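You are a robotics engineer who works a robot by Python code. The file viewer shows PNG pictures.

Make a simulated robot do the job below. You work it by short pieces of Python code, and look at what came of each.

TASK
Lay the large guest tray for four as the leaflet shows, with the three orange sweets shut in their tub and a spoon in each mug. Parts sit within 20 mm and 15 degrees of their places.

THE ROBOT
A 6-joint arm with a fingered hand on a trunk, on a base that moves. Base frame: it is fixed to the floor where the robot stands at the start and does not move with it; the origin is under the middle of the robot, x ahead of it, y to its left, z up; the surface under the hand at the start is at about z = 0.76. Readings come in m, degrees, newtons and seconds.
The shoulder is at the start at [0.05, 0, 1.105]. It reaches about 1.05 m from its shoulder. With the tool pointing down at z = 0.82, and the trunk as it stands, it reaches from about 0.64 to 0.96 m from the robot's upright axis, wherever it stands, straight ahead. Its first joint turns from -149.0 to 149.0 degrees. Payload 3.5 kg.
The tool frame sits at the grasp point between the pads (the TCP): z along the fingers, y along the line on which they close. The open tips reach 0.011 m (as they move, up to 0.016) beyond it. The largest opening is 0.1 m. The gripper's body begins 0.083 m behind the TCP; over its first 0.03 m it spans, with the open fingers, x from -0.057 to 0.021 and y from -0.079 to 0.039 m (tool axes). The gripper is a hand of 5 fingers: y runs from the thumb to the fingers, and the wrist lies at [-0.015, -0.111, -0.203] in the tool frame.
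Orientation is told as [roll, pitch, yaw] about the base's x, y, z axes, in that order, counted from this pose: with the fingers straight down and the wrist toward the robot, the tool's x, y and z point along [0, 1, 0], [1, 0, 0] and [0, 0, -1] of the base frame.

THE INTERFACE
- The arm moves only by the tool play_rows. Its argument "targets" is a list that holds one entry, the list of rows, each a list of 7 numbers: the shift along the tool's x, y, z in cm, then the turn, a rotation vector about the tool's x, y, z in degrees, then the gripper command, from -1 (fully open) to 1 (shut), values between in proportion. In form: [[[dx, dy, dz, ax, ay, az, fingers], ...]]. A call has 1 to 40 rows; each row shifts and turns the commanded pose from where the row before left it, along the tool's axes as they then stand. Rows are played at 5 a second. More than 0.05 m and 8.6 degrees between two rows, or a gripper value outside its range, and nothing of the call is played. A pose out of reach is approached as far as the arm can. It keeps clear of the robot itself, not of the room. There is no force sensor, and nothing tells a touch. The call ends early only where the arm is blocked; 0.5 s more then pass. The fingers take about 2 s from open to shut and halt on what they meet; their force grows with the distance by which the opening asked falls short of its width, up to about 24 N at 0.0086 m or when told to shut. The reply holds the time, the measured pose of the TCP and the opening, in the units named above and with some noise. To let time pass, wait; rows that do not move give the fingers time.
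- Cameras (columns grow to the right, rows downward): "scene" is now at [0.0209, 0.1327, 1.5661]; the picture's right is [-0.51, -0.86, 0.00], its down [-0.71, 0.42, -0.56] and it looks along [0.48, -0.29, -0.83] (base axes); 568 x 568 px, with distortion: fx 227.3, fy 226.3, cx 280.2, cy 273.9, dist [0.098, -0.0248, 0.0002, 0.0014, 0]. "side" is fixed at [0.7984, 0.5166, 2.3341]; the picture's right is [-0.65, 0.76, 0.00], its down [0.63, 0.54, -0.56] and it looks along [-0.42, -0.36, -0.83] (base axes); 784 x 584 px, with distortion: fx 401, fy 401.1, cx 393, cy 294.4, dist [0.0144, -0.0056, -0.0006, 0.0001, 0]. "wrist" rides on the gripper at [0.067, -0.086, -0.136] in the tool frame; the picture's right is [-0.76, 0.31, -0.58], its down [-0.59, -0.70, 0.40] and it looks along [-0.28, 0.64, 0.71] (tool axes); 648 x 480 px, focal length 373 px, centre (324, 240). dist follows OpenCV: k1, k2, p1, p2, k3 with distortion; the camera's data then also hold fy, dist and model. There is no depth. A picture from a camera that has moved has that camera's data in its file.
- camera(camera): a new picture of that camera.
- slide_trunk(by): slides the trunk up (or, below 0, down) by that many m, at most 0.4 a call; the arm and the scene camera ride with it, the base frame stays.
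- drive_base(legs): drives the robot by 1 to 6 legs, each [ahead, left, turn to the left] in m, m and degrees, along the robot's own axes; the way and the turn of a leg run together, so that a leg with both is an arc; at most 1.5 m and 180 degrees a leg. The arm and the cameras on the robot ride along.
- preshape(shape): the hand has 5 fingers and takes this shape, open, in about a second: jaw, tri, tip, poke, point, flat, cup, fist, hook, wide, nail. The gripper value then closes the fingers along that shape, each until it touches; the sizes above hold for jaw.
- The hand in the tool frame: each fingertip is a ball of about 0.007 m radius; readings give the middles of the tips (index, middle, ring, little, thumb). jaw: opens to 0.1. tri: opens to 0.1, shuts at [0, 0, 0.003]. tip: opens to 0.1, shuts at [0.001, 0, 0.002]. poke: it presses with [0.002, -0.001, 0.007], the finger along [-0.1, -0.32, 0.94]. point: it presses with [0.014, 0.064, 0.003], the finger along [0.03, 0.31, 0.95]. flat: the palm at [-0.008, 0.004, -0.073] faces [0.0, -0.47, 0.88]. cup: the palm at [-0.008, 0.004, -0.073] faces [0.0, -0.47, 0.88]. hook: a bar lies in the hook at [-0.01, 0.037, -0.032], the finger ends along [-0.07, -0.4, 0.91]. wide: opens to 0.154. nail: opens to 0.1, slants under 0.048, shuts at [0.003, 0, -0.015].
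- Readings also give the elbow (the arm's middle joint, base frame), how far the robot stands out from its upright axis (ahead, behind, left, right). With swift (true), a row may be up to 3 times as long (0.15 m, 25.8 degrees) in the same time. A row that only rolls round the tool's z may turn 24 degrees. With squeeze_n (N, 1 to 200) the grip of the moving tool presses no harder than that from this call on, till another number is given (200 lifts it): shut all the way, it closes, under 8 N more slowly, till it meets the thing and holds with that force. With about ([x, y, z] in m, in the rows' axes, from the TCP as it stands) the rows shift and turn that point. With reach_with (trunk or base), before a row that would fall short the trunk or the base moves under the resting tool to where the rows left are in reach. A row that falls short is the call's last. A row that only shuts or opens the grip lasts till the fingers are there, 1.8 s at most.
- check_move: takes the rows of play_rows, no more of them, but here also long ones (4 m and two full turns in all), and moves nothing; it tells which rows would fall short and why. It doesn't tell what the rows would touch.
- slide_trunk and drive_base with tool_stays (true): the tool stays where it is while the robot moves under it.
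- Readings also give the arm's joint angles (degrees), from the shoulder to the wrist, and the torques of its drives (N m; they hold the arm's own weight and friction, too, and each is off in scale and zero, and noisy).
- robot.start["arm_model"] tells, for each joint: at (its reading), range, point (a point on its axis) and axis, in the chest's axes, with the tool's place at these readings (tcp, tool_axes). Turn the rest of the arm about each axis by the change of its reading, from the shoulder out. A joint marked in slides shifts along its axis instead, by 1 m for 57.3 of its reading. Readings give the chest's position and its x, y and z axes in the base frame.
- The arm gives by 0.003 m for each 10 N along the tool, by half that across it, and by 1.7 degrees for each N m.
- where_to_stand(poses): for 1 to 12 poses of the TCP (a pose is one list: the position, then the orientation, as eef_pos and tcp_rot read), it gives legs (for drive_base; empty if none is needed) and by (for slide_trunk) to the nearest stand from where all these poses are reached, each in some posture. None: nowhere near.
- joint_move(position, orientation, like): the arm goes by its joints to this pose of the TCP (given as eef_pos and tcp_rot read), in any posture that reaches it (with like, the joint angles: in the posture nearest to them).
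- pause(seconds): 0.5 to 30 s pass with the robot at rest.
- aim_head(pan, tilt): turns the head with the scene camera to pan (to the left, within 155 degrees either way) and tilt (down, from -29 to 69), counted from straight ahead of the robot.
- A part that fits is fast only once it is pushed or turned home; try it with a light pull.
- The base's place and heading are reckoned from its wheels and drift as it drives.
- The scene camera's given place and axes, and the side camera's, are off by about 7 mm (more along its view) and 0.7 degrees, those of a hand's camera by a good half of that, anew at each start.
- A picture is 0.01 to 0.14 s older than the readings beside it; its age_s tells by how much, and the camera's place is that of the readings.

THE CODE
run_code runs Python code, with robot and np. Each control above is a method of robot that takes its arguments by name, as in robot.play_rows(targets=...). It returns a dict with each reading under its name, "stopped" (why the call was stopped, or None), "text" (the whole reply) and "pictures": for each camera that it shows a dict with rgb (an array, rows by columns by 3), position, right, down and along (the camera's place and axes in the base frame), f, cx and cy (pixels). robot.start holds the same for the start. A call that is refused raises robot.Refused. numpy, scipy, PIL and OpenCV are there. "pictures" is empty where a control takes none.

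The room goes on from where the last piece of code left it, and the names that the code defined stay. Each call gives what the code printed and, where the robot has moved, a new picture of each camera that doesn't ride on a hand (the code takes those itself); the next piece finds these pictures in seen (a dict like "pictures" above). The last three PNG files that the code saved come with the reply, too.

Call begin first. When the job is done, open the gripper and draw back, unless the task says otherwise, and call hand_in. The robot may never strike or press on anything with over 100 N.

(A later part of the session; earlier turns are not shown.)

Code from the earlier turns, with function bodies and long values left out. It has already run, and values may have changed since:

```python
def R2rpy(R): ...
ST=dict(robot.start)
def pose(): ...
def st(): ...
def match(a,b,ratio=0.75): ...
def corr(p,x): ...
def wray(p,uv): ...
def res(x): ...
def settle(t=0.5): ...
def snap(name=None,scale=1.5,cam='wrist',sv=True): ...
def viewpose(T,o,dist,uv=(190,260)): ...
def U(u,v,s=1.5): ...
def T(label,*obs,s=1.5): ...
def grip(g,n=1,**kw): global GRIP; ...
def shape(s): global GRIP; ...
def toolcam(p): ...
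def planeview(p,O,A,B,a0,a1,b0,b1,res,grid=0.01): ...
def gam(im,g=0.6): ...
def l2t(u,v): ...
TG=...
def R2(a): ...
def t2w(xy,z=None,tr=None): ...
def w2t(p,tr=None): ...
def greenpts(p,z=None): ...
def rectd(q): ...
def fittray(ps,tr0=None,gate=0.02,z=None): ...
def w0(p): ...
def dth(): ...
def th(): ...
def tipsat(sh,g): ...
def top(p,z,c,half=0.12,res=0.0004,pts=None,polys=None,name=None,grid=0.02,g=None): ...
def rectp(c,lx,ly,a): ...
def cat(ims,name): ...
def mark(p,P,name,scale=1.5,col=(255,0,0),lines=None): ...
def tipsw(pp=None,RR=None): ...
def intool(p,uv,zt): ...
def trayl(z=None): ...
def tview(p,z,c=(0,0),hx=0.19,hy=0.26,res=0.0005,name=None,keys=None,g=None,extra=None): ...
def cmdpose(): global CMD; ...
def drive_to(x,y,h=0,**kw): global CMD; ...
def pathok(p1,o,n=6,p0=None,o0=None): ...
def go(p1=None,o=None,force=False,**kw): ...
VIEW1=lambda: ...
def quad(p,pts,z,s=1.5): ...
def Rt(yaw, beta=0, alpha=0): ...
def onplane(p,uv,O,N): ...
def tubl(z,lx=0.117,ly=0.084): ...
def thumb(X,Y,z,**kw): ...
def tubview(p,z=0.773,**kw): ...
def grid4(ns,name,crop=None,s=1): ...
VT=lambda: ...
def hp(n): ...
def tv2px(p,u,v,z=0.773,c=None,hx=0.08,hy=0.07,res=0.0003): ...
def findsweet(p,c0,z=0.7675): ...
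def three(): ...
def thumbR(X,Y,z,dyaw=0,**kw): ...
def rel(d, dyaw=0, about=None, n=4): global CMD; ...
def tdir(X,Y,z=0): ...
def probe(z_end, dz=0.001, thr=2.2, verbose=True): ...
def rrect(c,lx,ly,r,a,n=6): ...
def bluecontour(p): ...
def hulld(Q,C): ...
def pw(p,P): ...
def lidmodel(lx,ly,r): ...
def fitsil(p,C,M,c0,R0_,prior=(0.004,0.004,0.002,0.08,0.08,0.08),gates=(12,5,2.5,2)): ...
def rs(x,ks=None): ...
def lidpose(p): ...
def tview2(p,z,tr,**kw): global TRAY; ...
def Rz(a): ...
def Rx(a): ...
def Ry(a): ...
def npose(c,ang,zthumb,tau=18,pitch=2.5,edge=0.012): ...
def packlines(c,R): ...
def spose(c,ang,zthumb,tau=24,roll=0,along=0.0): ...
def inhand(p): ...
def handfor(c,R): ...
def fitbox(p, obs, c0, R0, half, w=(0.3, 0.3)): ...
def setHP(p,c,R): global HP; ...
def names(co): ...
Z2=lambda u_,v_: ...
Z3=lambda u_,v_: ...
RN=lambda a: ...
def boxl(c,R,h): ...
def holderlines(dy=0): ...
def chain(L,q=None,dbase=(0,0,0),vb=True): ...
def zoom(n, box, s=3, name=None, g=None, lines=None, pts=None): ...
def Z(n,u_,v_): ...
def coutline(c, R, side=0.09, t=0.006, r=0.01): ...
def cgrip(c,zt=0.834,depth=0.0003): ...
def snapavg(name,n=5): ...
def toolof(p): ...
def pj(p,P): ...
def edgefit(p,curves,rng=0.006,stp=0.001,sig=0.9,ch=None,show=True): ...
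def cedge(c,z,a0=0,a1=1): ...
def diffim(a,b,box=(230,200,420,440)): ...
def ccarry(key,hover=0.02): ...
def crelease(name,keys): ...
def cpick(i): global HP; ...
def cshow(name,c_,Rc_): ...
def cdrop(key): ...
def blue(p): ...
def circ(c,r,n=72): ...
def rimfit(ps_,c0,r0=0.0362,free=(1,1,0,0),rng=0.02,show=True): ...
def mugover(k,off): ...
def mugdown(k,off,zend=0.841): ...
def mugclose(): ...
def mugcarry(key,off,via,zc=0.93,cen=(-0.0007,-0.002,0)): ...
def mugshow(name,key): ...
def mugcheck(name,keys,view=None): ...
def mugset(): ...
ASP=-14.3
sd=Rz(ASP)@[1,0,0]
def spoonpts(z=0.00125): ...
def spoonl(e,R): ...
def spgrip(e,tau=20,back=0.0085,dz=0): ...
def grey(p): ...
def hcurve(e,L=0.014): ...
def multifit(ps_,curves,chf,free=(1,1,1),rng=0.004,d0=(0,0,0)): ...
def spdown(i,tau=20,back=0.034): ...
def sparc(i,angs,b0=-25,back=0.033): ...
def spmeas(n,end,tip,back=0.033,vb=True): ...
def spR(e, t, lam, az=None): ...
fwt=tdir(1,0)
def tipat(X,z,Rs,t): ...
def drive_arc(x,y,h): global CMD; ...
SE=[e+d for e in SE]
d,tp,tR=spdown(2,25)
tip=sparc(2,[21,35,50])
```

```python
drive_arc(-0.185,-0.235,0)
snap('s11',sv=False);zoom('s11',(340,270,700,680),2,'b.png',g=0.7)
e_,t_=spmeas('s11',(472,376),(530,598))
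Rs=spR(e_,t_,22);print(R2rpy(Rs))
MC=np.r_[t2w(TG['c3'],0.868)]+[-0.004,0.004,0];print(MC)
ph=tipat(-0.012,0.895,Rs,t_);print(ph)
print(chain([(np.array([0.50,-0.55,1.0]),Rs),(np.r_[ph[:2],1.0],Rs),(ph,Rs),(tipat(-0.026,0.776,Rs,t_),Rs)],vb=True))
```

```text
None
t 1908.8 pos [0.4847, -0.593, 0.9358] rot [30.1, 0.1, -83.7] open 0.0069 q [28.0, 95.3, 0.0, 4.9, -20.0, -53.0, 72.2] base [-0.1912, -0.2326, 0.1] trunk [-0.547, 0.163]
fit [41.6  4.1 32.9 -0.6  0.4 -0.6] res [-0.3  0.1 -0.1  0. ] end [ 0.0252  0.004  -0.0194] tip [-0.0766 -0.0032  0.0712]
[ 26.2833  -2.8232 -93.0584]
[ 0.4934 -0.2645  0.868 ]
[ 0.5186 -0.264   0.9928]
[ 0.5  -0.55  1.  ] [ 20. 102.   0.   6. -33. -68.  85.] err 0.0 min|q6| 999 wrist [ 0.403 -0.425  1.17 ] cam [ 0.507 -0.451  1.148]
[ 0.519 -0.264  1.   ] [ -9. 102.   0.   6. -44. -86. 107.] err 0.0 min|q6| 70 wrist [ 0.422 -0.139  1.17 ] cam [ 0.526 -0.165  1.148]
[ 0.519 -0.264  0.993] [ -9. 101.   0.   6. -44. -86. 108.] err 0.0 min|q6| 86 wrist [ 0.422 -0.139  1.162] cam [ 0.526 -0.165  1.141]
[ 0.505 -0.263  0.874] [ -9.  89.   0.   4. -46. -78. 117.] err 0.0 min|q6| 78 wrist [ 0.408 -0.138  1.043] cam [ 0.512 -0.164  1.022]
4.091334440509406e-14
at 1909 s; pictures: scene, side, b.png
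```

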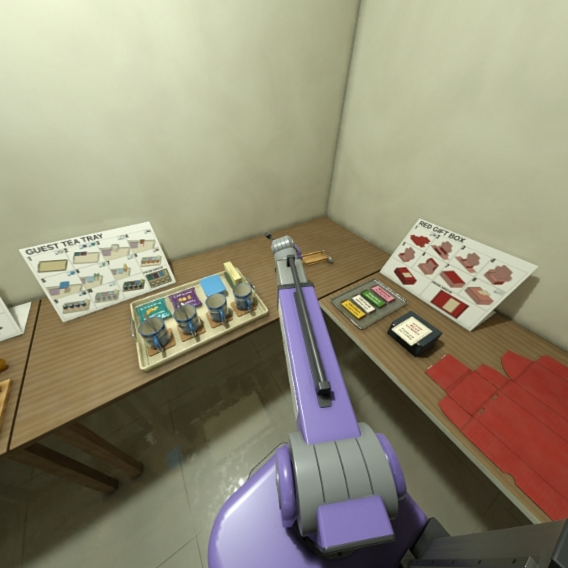

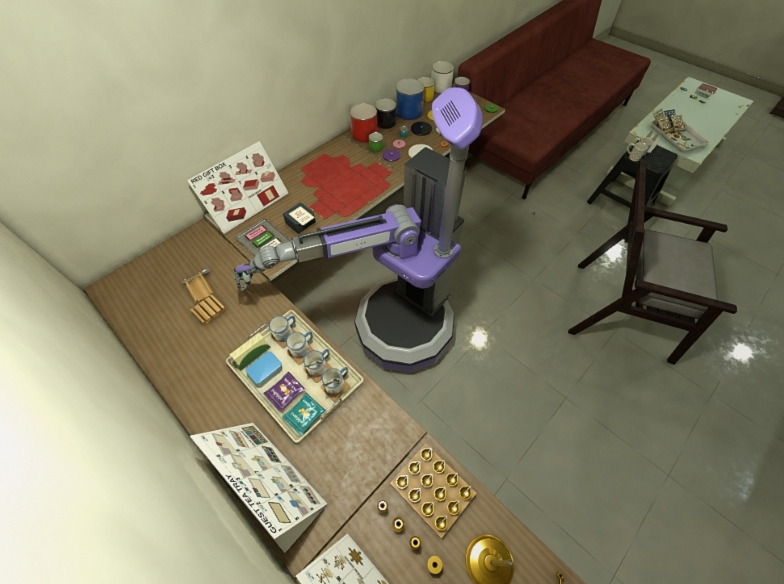

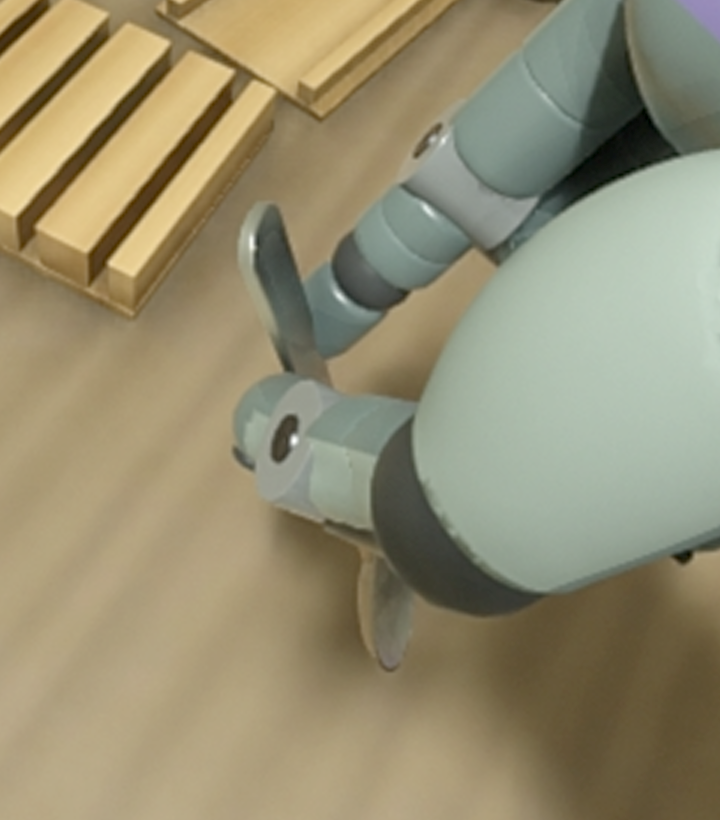

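```python
go([0.495,-0.56,1.005],Rs,step=0.015,astep=3,quiet=True)
go(np.r_[ph[:2],1.005],Rs,step=0.02,quiet=True);go(ph,Rs,step=0.01,quiet=True);st()
p=snap('u1',sv=False);x=rimfit([p],MC,0.0365,rng=0.02)
zoom('u1',(330,300,700,720),2,'a.png',g=0.7,lines=[circ(x[:3],x[3])])
```

```text
t 1911.7 pos [ 0.4954 -0.5567  1.0054] err [0.4 3.3 0.4] 0.4 rot [26.5, -3.1, -93.2] open 0.0069 q [20.6, 102.0, 0.0, 6.1, -33.1, -68.0, 84.3]
t 1916.1 pos [ 0.5206 -0.2618  1.005 ] err [2.  2.2 0. ] 0.4 rot [26.2, -2.6, -93.4] open 0.007 q [-9.2, 102.3, 0.0, 5.9, -44.1, -86.9, 107.4]
t 1917.4 pos [0.5195, -0.2637, 0.9927] rot [26.2, -2.6, -93.5] open 0.007 q [-9.1, 101.2, 0.0, 5.8, -44.2, -86.0, 108.1] base [-0.1911, -0.2326, 0.1] trunk [-0.547, 0.163]
rim [ 0.4921 -0.2645  0.868   0.0365] 0.391
at 1917 s; pictures: scene, side, a.png
```

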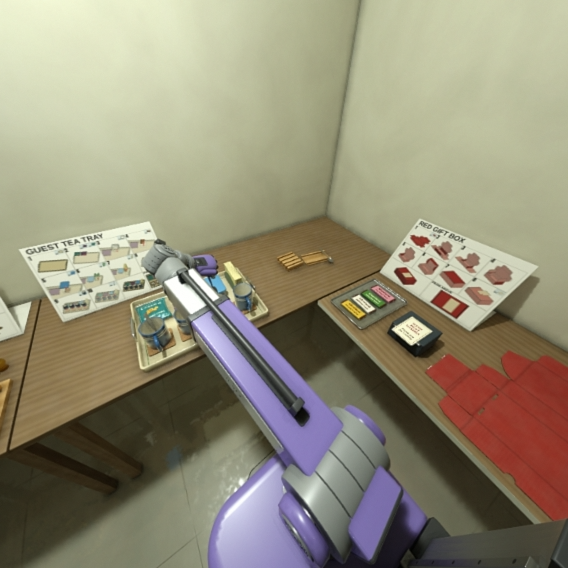

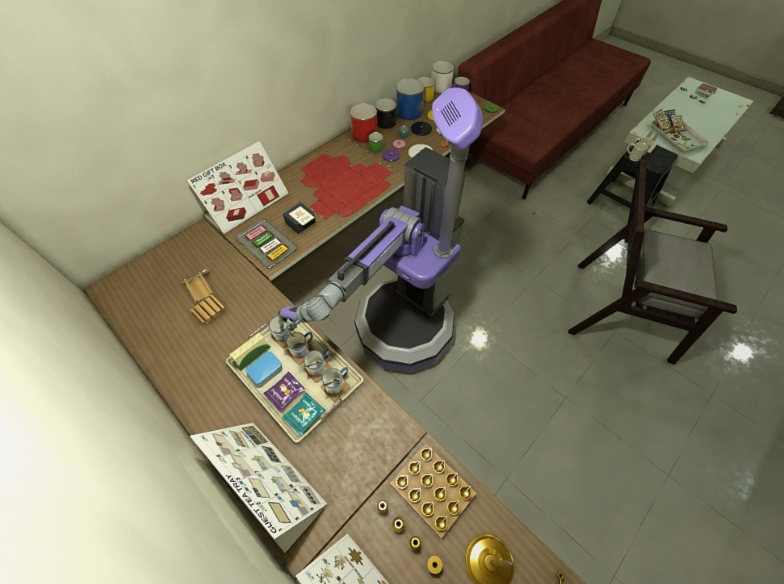

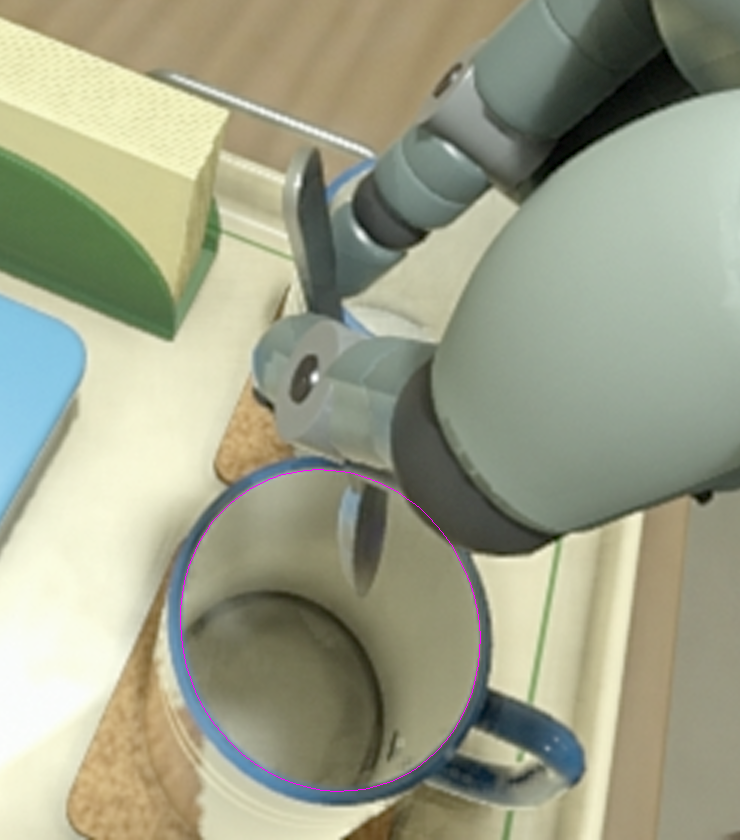

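```python
MC=x[:3].copy()
e_,t_=spmeas('u1',(485,374),(511,598))
Rs=spR(e_,t_,19);print(R2rpy(Rs))
go(tipat(-0.012,0.885,Rs,t_),Rs,step=0.008,astep=2,quiet=True)
go(tipat(-0.020,0.80,Rs,t_),Rs,step=0.008,astep=2,quiet=True);st()
p=snap('u2',sv=False);x=rimfit([p],MC,0.0365,rng=0.006)
zoom('u2',(330,300,700,680),2.5,'a.png',g=0.7,lines=[circ(x[:3],x[3])])
```

```text
fit [46.3  6.7 33.2 -1.2  0.8 -1.2] res [-0.6  0.1 -0.3  0. ] end [ 0.0229  0.0055 -0.0217] tip [-0.0708 -0.0055  0.0771]
[ 24.4234  -4.3417 -92.702 ]
t 1921.8 pos [0.5063, -0.2628, 0.9001] rot [24.7, -4.3, -92.7] open 0.007 q [-9.7, 91.8, 0.0, 4.6, -46.1, -80.8, 113.3] base [-0.1911, -0.2326, 0.1] trunk [-0.547, 0.163]
rim [ 0.4925 -0.2641  0.868   0.0365] 0.337
at 1922 s; pictures: scene, side, a.png
```

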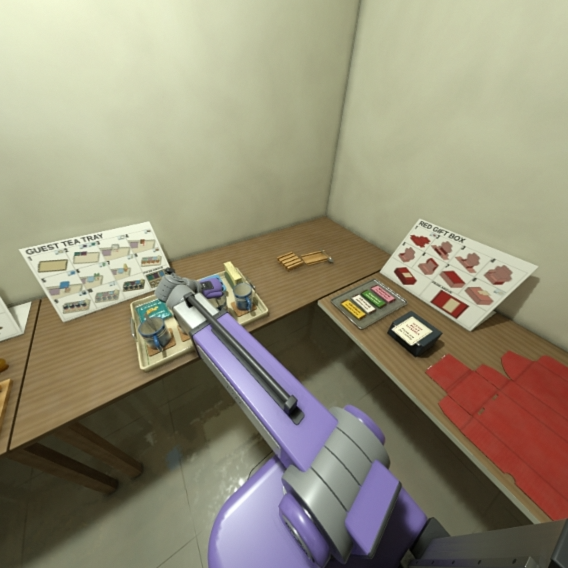

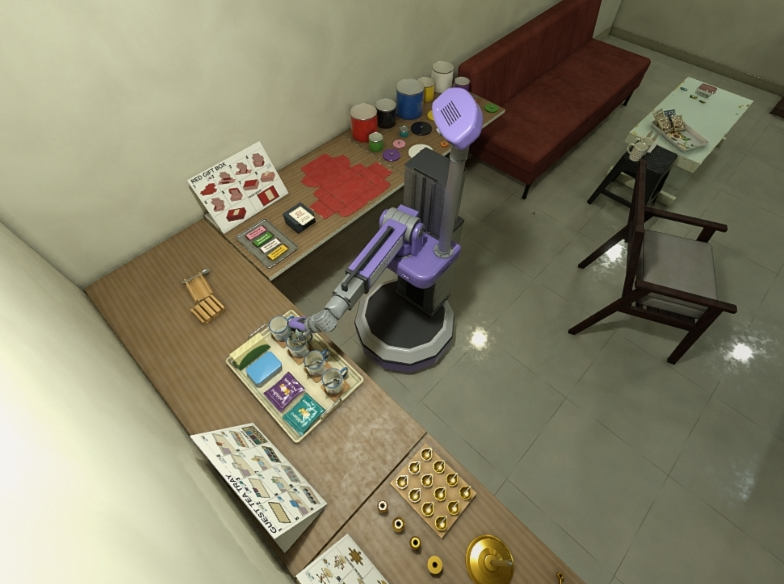

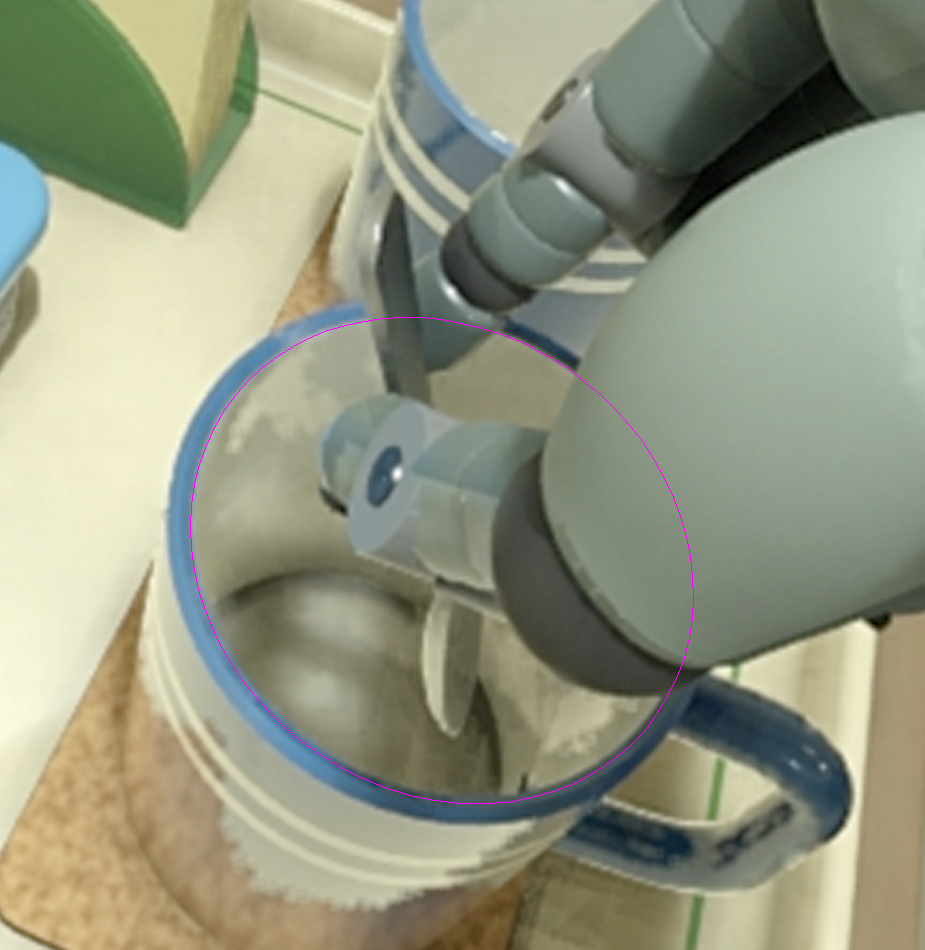

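```python
MC=x[:3].copy()
e_,t_=spmeas('u2',(486,376),(511,595))
Rs=spR(e_,t_,19);print(R2rpy(Rs))
go(tipat(-0.024,0.782,Rs,t_),Rs,step=0.005,astep=2,quiet=True);st()
zz=probe(tipat(-0.024,0.7755,Rs,t_)[2],0.001,0.8)
tt=(tipsw()[[0,4]]-MC)@Rz(th());print(tt.round(4))
dx=float(np.clip(0.0185-tt[:,0].mean(),0.003,0.009))
rel(fwt*dx+[0,0,-dx*0.36],n=5);print(ST['joint torques'])
snap('u4',sv=False);zoom('u4',(330,300,700,680),2,'a.png',g=0.7)
grip(0.68,n=4,squeeze_n=200);st()
snap('u5',sv=False);zoom('u5',(330,300,700,680),2,'b.png',g=0.7)
```

```text
fit [46.8  5.6 33.2 -0.9  0.7 -0.9] res [-0.4  0.1 -0.2  0. ] end [ 0.0224  0.005  -0.0218] tip [-0.0707 -0.0041  0.0776]
[ 24.074   -3.603  -92.9577]
t 1923.5 pos [0.5023, -0.2611, 0.8813] rot [23.9, -3.5, -92.8] open 0.007 q [-9.7, 90.3, 0.0, 4.5, -45.3, -80.0, 114.1] base [-0.1911, -0.2326, 0.1] trunk [-0.547, 0.163]
0.8806 0.8825 15.02 | 0.8796 0.8801 14.86 | 0.8786 0.8777 14.59 | 0.8776 0.8794 15.11 | 0.8766 0.8777 15.14 | 0.8756 0.8751 14.53 | 0.8746 0.875 14.61 | 
[[ 0.0122 -0.0081  0.0048]
 [ 0.0092  0.0115  0.0041]]
[-0.72, 14.89, -0.29, -0.46, -1.19, 0.06, 0.0]
t 1934.8 pos [0.5088, -0.2631, 0.8709] rot [23.9, -3.5, -92.8] open 0.015 q [-9.4, 89.2, 0.0, 4.9, -45.4, -79.0, 114.7] base [-0.1911, -0.2326, 0.1] trunk [-0.547, 0.163]
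at 1935 s; pictures: scene, side, a.png, b.png
```

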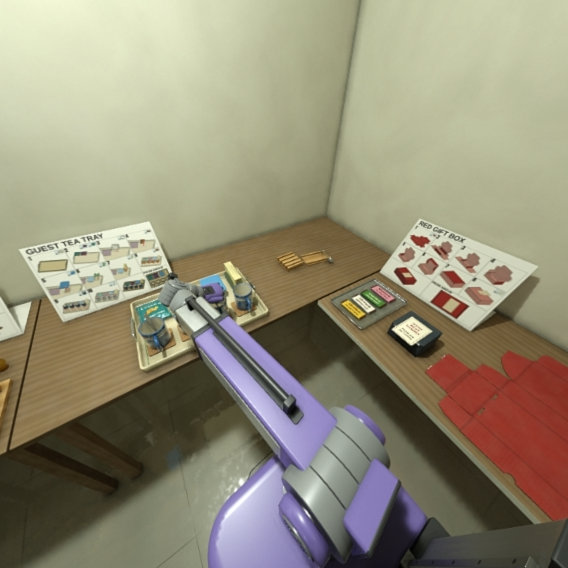

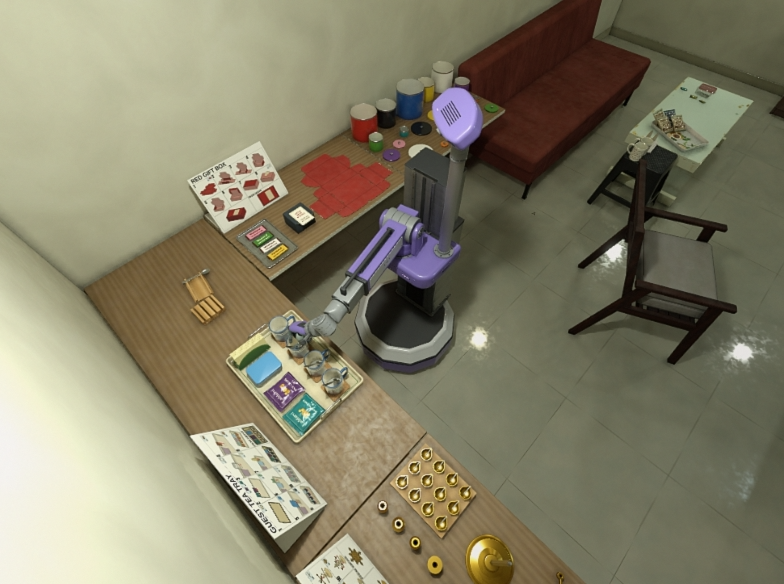

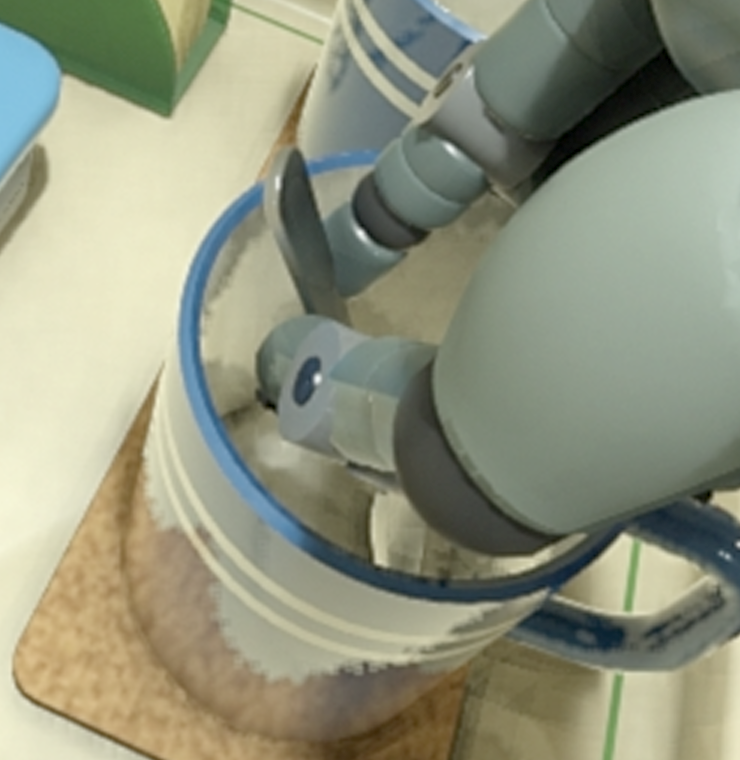

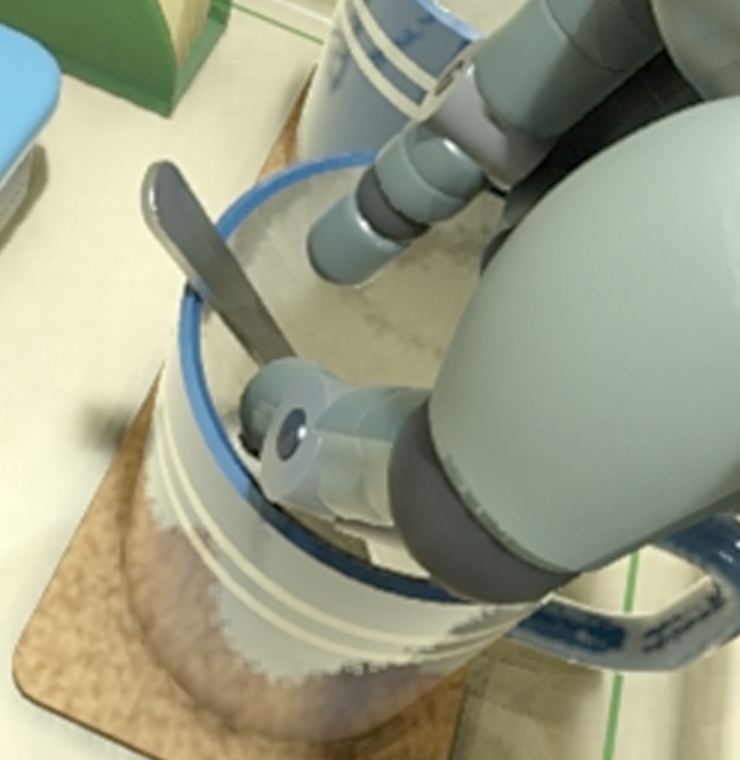

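```python
rel(-fwt*0.008+[0,0,0.02],n=4);rel(-fwt*0.005+[0,0,0.07],n=6)
snap('u6')
p_,_=pose();go(np.r_[p_[:2],1.0],quiet=True)
go([0.52,-0.55,1.0],Rt(-100,15),quiet=True)
drive_arc(0.02,-0.298,-20)
pg,Rg=spgrip(SE[3],25,0.034)
print(chain([(pg+[0,0,0.10],Rg),(pg,Rg)],vb=True))
print(np.linalg.norm(pg+Rg@[-0.015,-0.111,-0.203]-np.r_[np.array(ST['robot x, y, heading'][:2])+R2(np.radians(ST['robot x, y, heading'][2]))@[0.05,0],1.0]))
```

```text
None
t 1945.9 pos [0.5791, -0.8473, 1.0006] rot [15.0, -0.2, -120.5] open 0.0149 q [18.0, 102.4, 0.0, 10.3, -34.9, -83.3, 85.4] base [0.0291, -0.2974, -20.2] trunk [-0.547, 0.163]
[ 0.577 -0.956  0.881] [ 22.  91.   0.  19. -44. -92.  52.] err 0.14 min|q6| 999 wrist [ 0.675 -0.866  1.071] cam [ 0.717 -0.897  0.975]
[ 0.577 -0.956  0.781] [ 22.  84.   0.  19. -44. -86.  57.] err 0.44 min|q6| 86 wrist [ 0.675 -0.866  0.971] cam [ 0.717 -0.897  0.875]
0.43717189997461153
0.8143711592925945
at 1946 s; pictures: scene, side, u6.png
```

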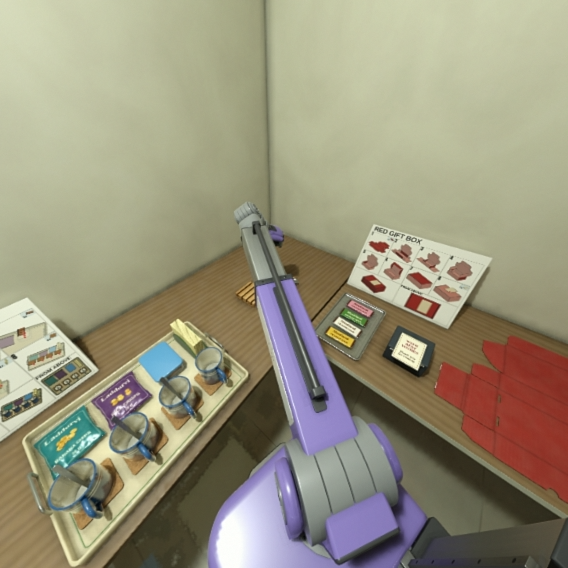

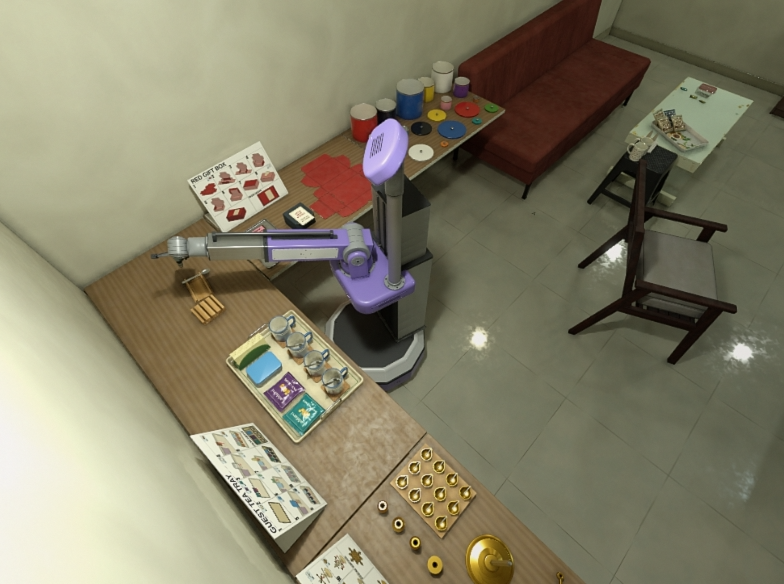

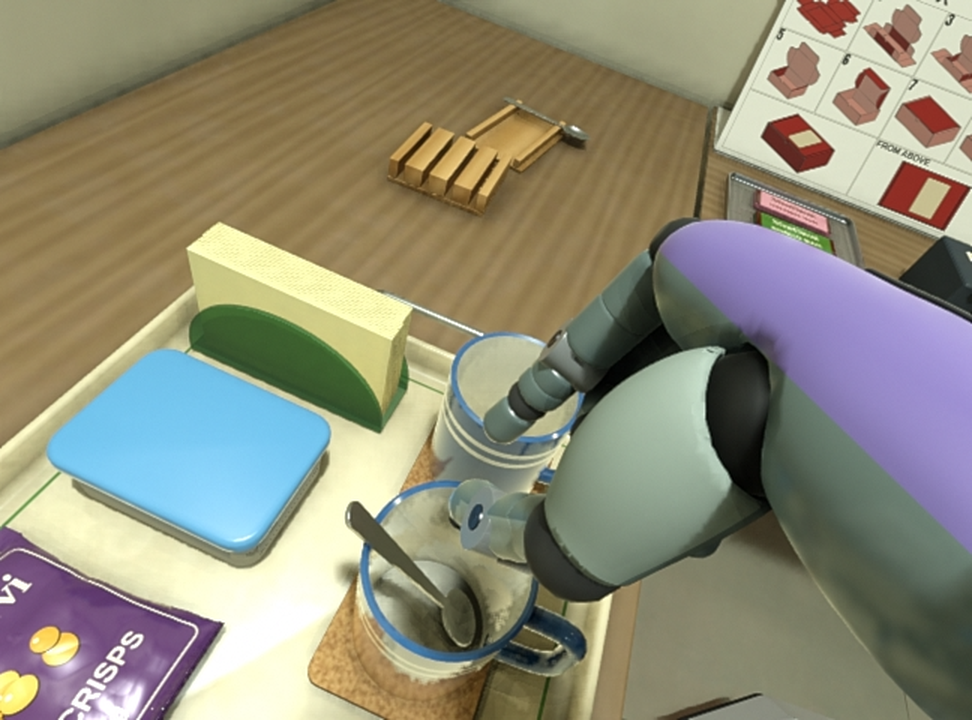

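```python
pg,Rg=spgrip(SE[3],18,0.034)
print(chain([(pg+[0,0,0.10],Rg),(pg,Rg)],vb=True))
grip(0.58)
go(pg+[0,0,0.10],Rg,quiet=True);go(pg+[0,0,0.045],Rg,quiet=True)
p=snap('s7',sv=False)
d=multifit([p],[hcurve(e) for e in SE[3:]],grey,free=(1,1,0),rng=0.01)
zoom('s7',(280,240,700,630),2,'a.png',g=0.7,lines=[hcurve(e+d) for e in SE[3:]])
```

```text
[ 0.577 -0.956  0.881] [ 23.  92.   0.  18. -40. -87.  55.] err 0.0 min|q6| 999 wrist [ 0.651 -0.86   1.078] cam [ 0.704 -0.894  0.989]
[ 0.577 -0.956  0.781] [ 23.  85.   0.  18. -41. -82.  60.] err 0.0 min|q6| 82 wrist [ 0.651 -0.86   0.978] cam [ 0.704 -0.894  0.889]
5.461955905630493e-09
fit mm [-2.3  4.4  0. ] 0.11
at 1951 s; pictures: scene, side, a.png
```

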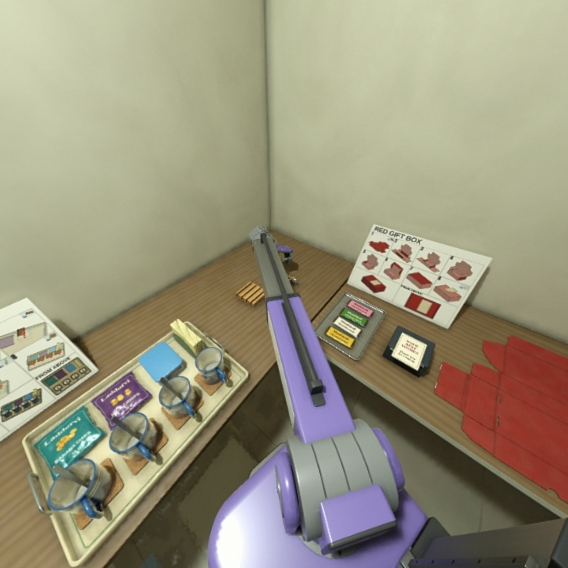

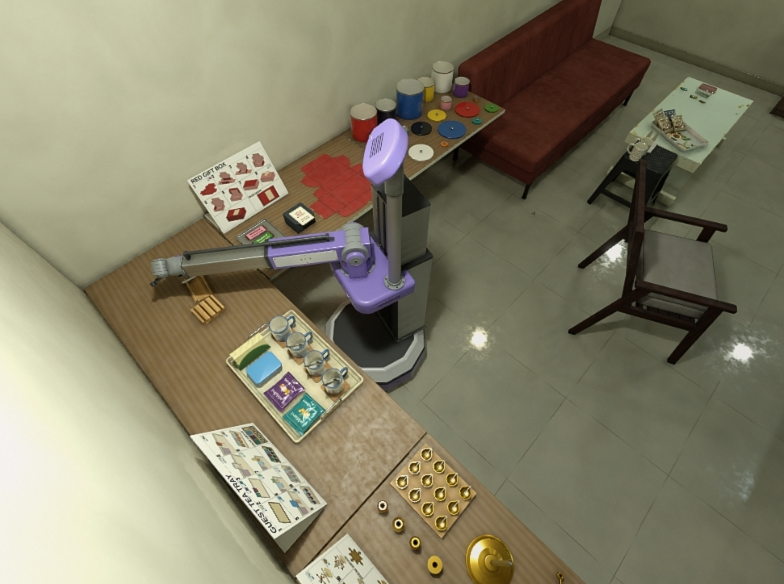

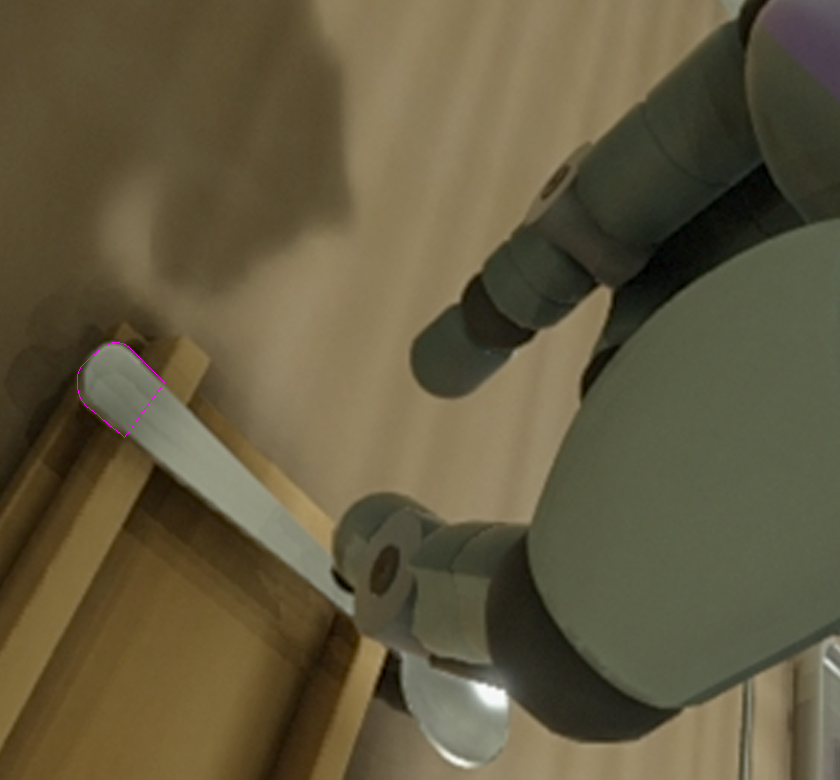

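```python
SE=[e+d for e in SE]
d,tp,tR=spdown(3,20);st()
```

```text
t 1955.2 pos [ 0.5749 -0.9515  0.7809] err [ 0.1 -0.3  0.3] 0.3 rot [-20.0, 0.0, -104.6] open 0.0249 q [22.4, 84.7, 0.0, 18.3, -41.6, -83.4, 59.5]
[-0.55, 20.29, 0.26, -2.92, -1.07, 0.04, -0.01] [-0.51, 20.16, 0.01, -2.98, -1.09, -0.04, -0.08]
fit mm [1.4 0.5 0. ] 0.0571
tips rel. handle end [[-0.0357 -0.0184 -0.0001]
 [-0.0362  0.016   0.    ]] [[-0.035  -0.0182  0.0008]
 [-0.0356  0.0162  0.0009]]
t 1955.2 pos [0.5749, -0.9515, 0.7809] rot [-20.0, 0.0, -104.6] open 0.0249 q [22.4, 84.7, 0.0, 18.3, -41.6, -83.4, 59.5] base [0.0291, -0.2974, -20.2] trunk [-0.547, 0.163]
at 1955 s; pictures: scene, side, a.png
```

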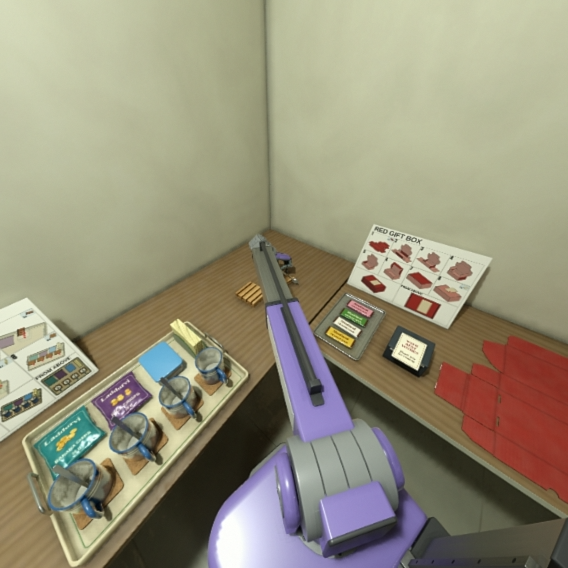

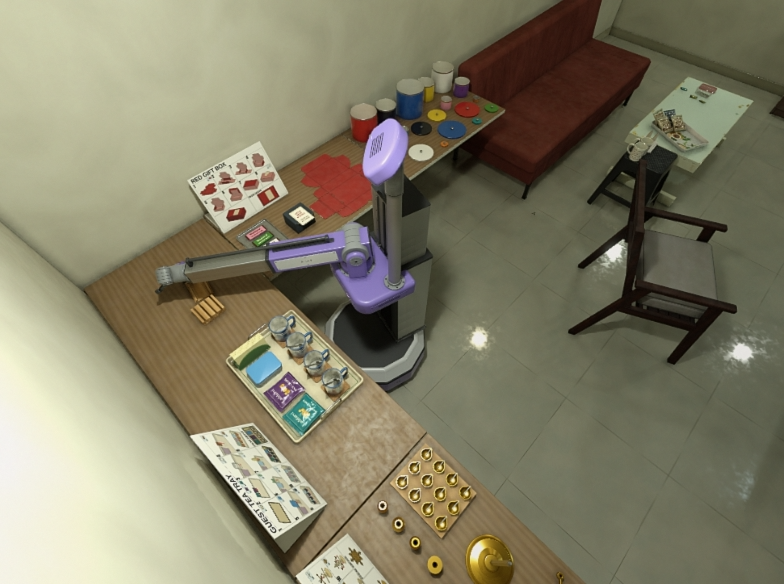

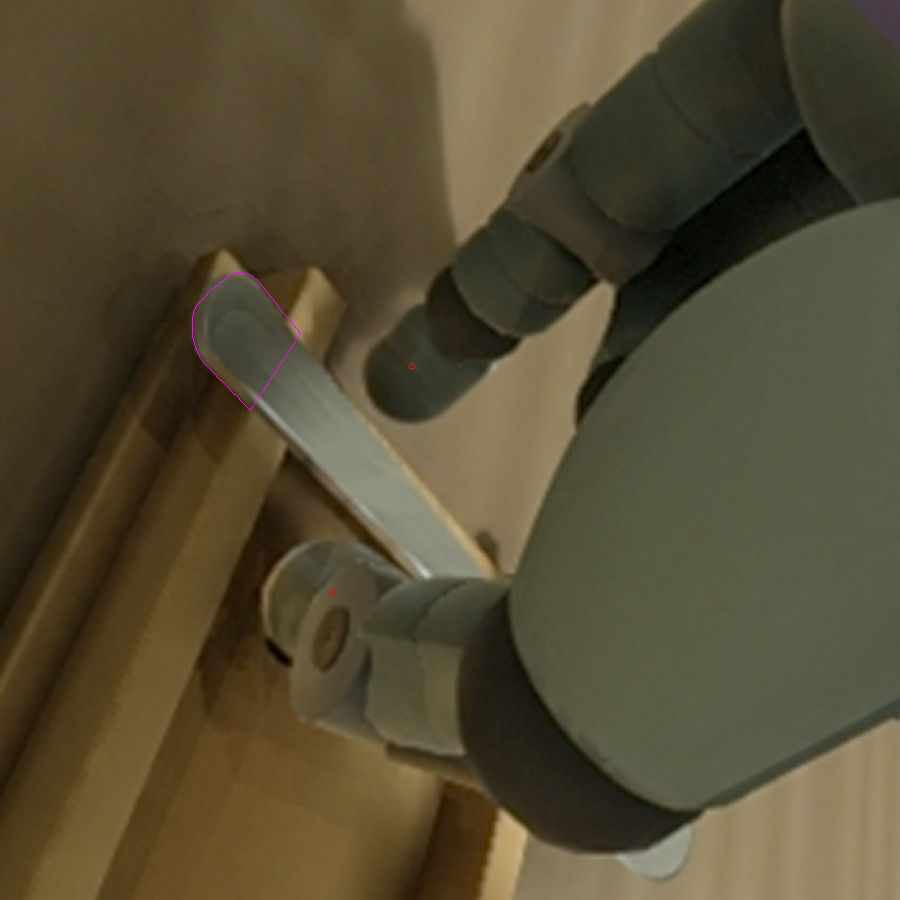

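```python
rel(Rz(ASP)@[0.0012,0.0008,-0.0005],n=2)
grip(1,n=5,squeeze_n=6);st()
snap('s9',sv=False);zoom('s9',(340,270,700,630),2,'a.png',g=0.7)
rel([0,0,0.008],n=4);st()
snap('s10',sv=False);zoom('s10',(340,270,700,630),2,'b.png',g=0.7)
```

```text
t 1959.5 pos [0.5775, -0.9497, 0.7809] rot [-20.0, 0.0, -104.6] open 0.0147 q [22.3, 84.7, 0.0, 18.3, -41.6, -83.5, 59.6] base [0.0291, -0.2974, -20.2] trunk [-0.547, 0.163]
t 1961.2 pos [0.5771, -0.9512, 0.7892] rot [-20.0, 0.0, -104.6] open 0.0147 q [22.3, 85.2, 0.0, 18.2, -41.5, -83.9, 59.2] base [0.0291, -0.2974, -20.2] trunk [-0.547, 0.163]
at 1961 s; pictures: scene, side, a.png, b.png
```

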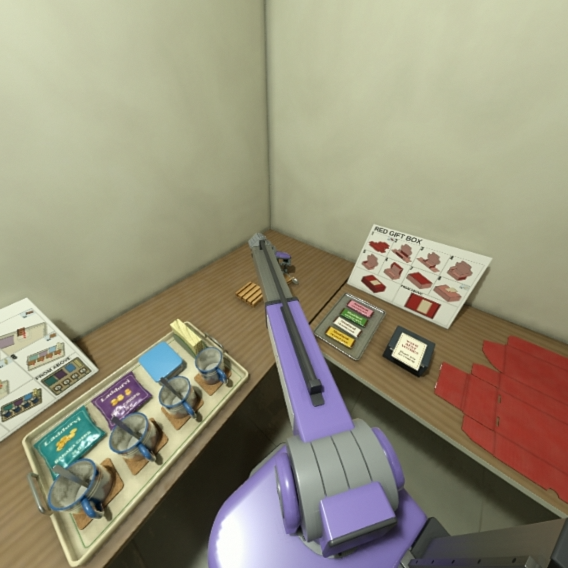

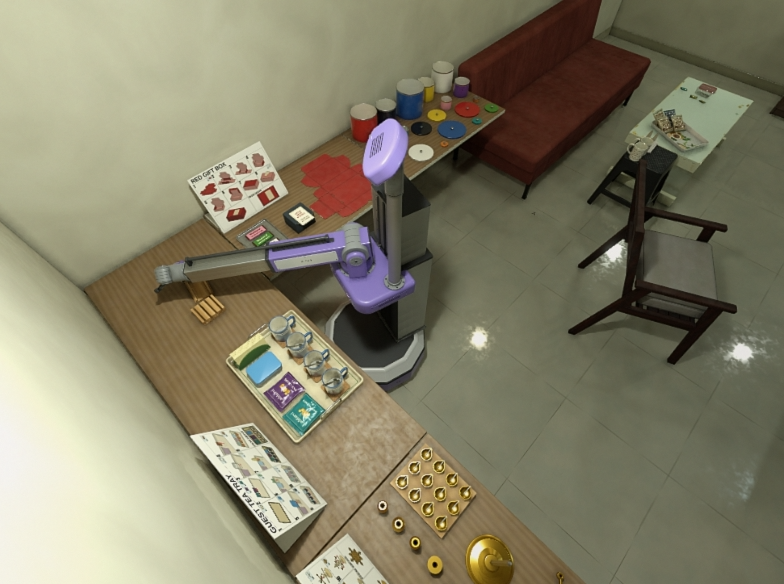

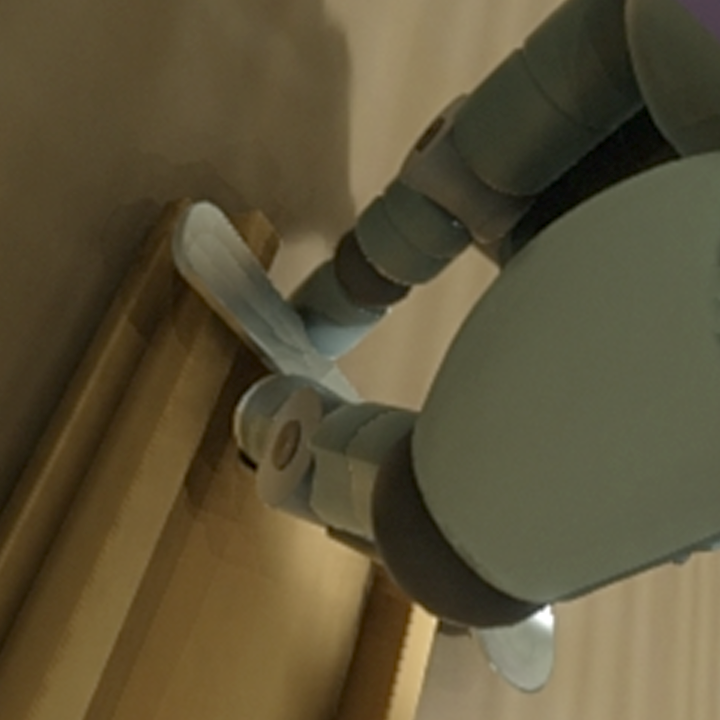

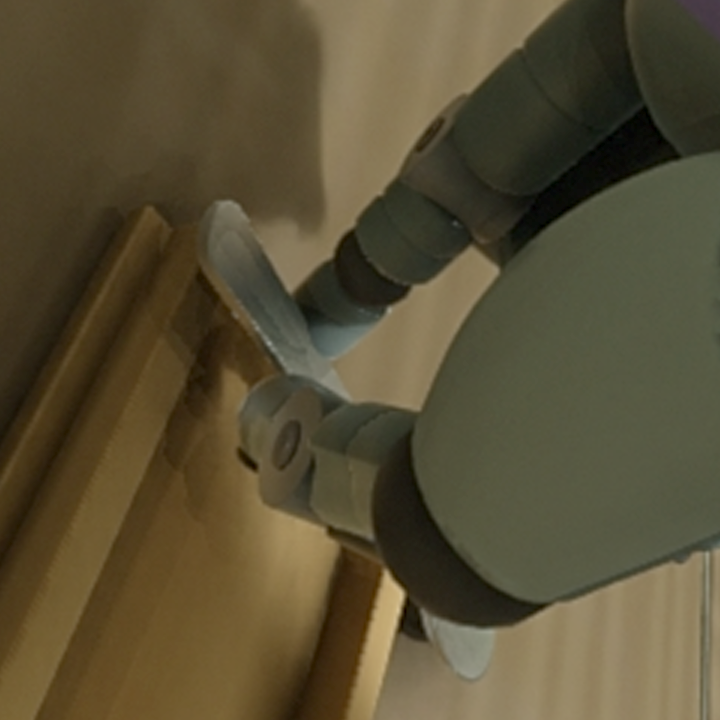

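```python
tip=sparc(3,[21,35,50]);st()
snap('s10',sv=False);zoom('s10',(340,270,700,680),2,'a.png',g=0.7)
go(np.r_[(tip+sd*0.045)[:2],0.89],Rt(ASP-90,25),step=0.008,astep=3,quiet=True);st()
go(np.r_[(tip+sd*0.04)[:2]+[0.01,0.06],0.935],Rt(ASP-90,30),step=0.012,astep=3,quiet=True);st()
snap('s11',sv=False);zoom('s11',(340,270,700,680),2,'b.png',g=0.7)
```

```text
t 1966.5 pos [0.5426, -0.9426, 0.8429] rot [-0.4, -0.1, -104.2] open 0.0138 q [26.4, 89.6, 0.0, 13.0, -32.6, -71.0, 63.0] base [0.0291, -0.2974, -20.2] trunk [-0.547, 0.163]
t 1969.1 pos [0.5227, -0.9371, 0.89] rot [25.1, 0.1, -104.2] open 0.0139 q [31.8, 91.5, 0.0, 8.0, -19.6, -51.9, 67.2] base [0.0291, -0.2974, -20.2] trunk [-0.547, 0.163]
t 1971.4 pos [0.5273, -0.8747, 0.9358] rot [30.0, -0.3, -104.4] open 0.0139 q [28.4, 95.2, 0.0, 4.9, -20.0, -52.7, 71.8] base [0.0291, -0.2974, -20.2] trunk [-0.547, 0.163]
at 1971 s; pictures: scene, side, a.png, b.png
```

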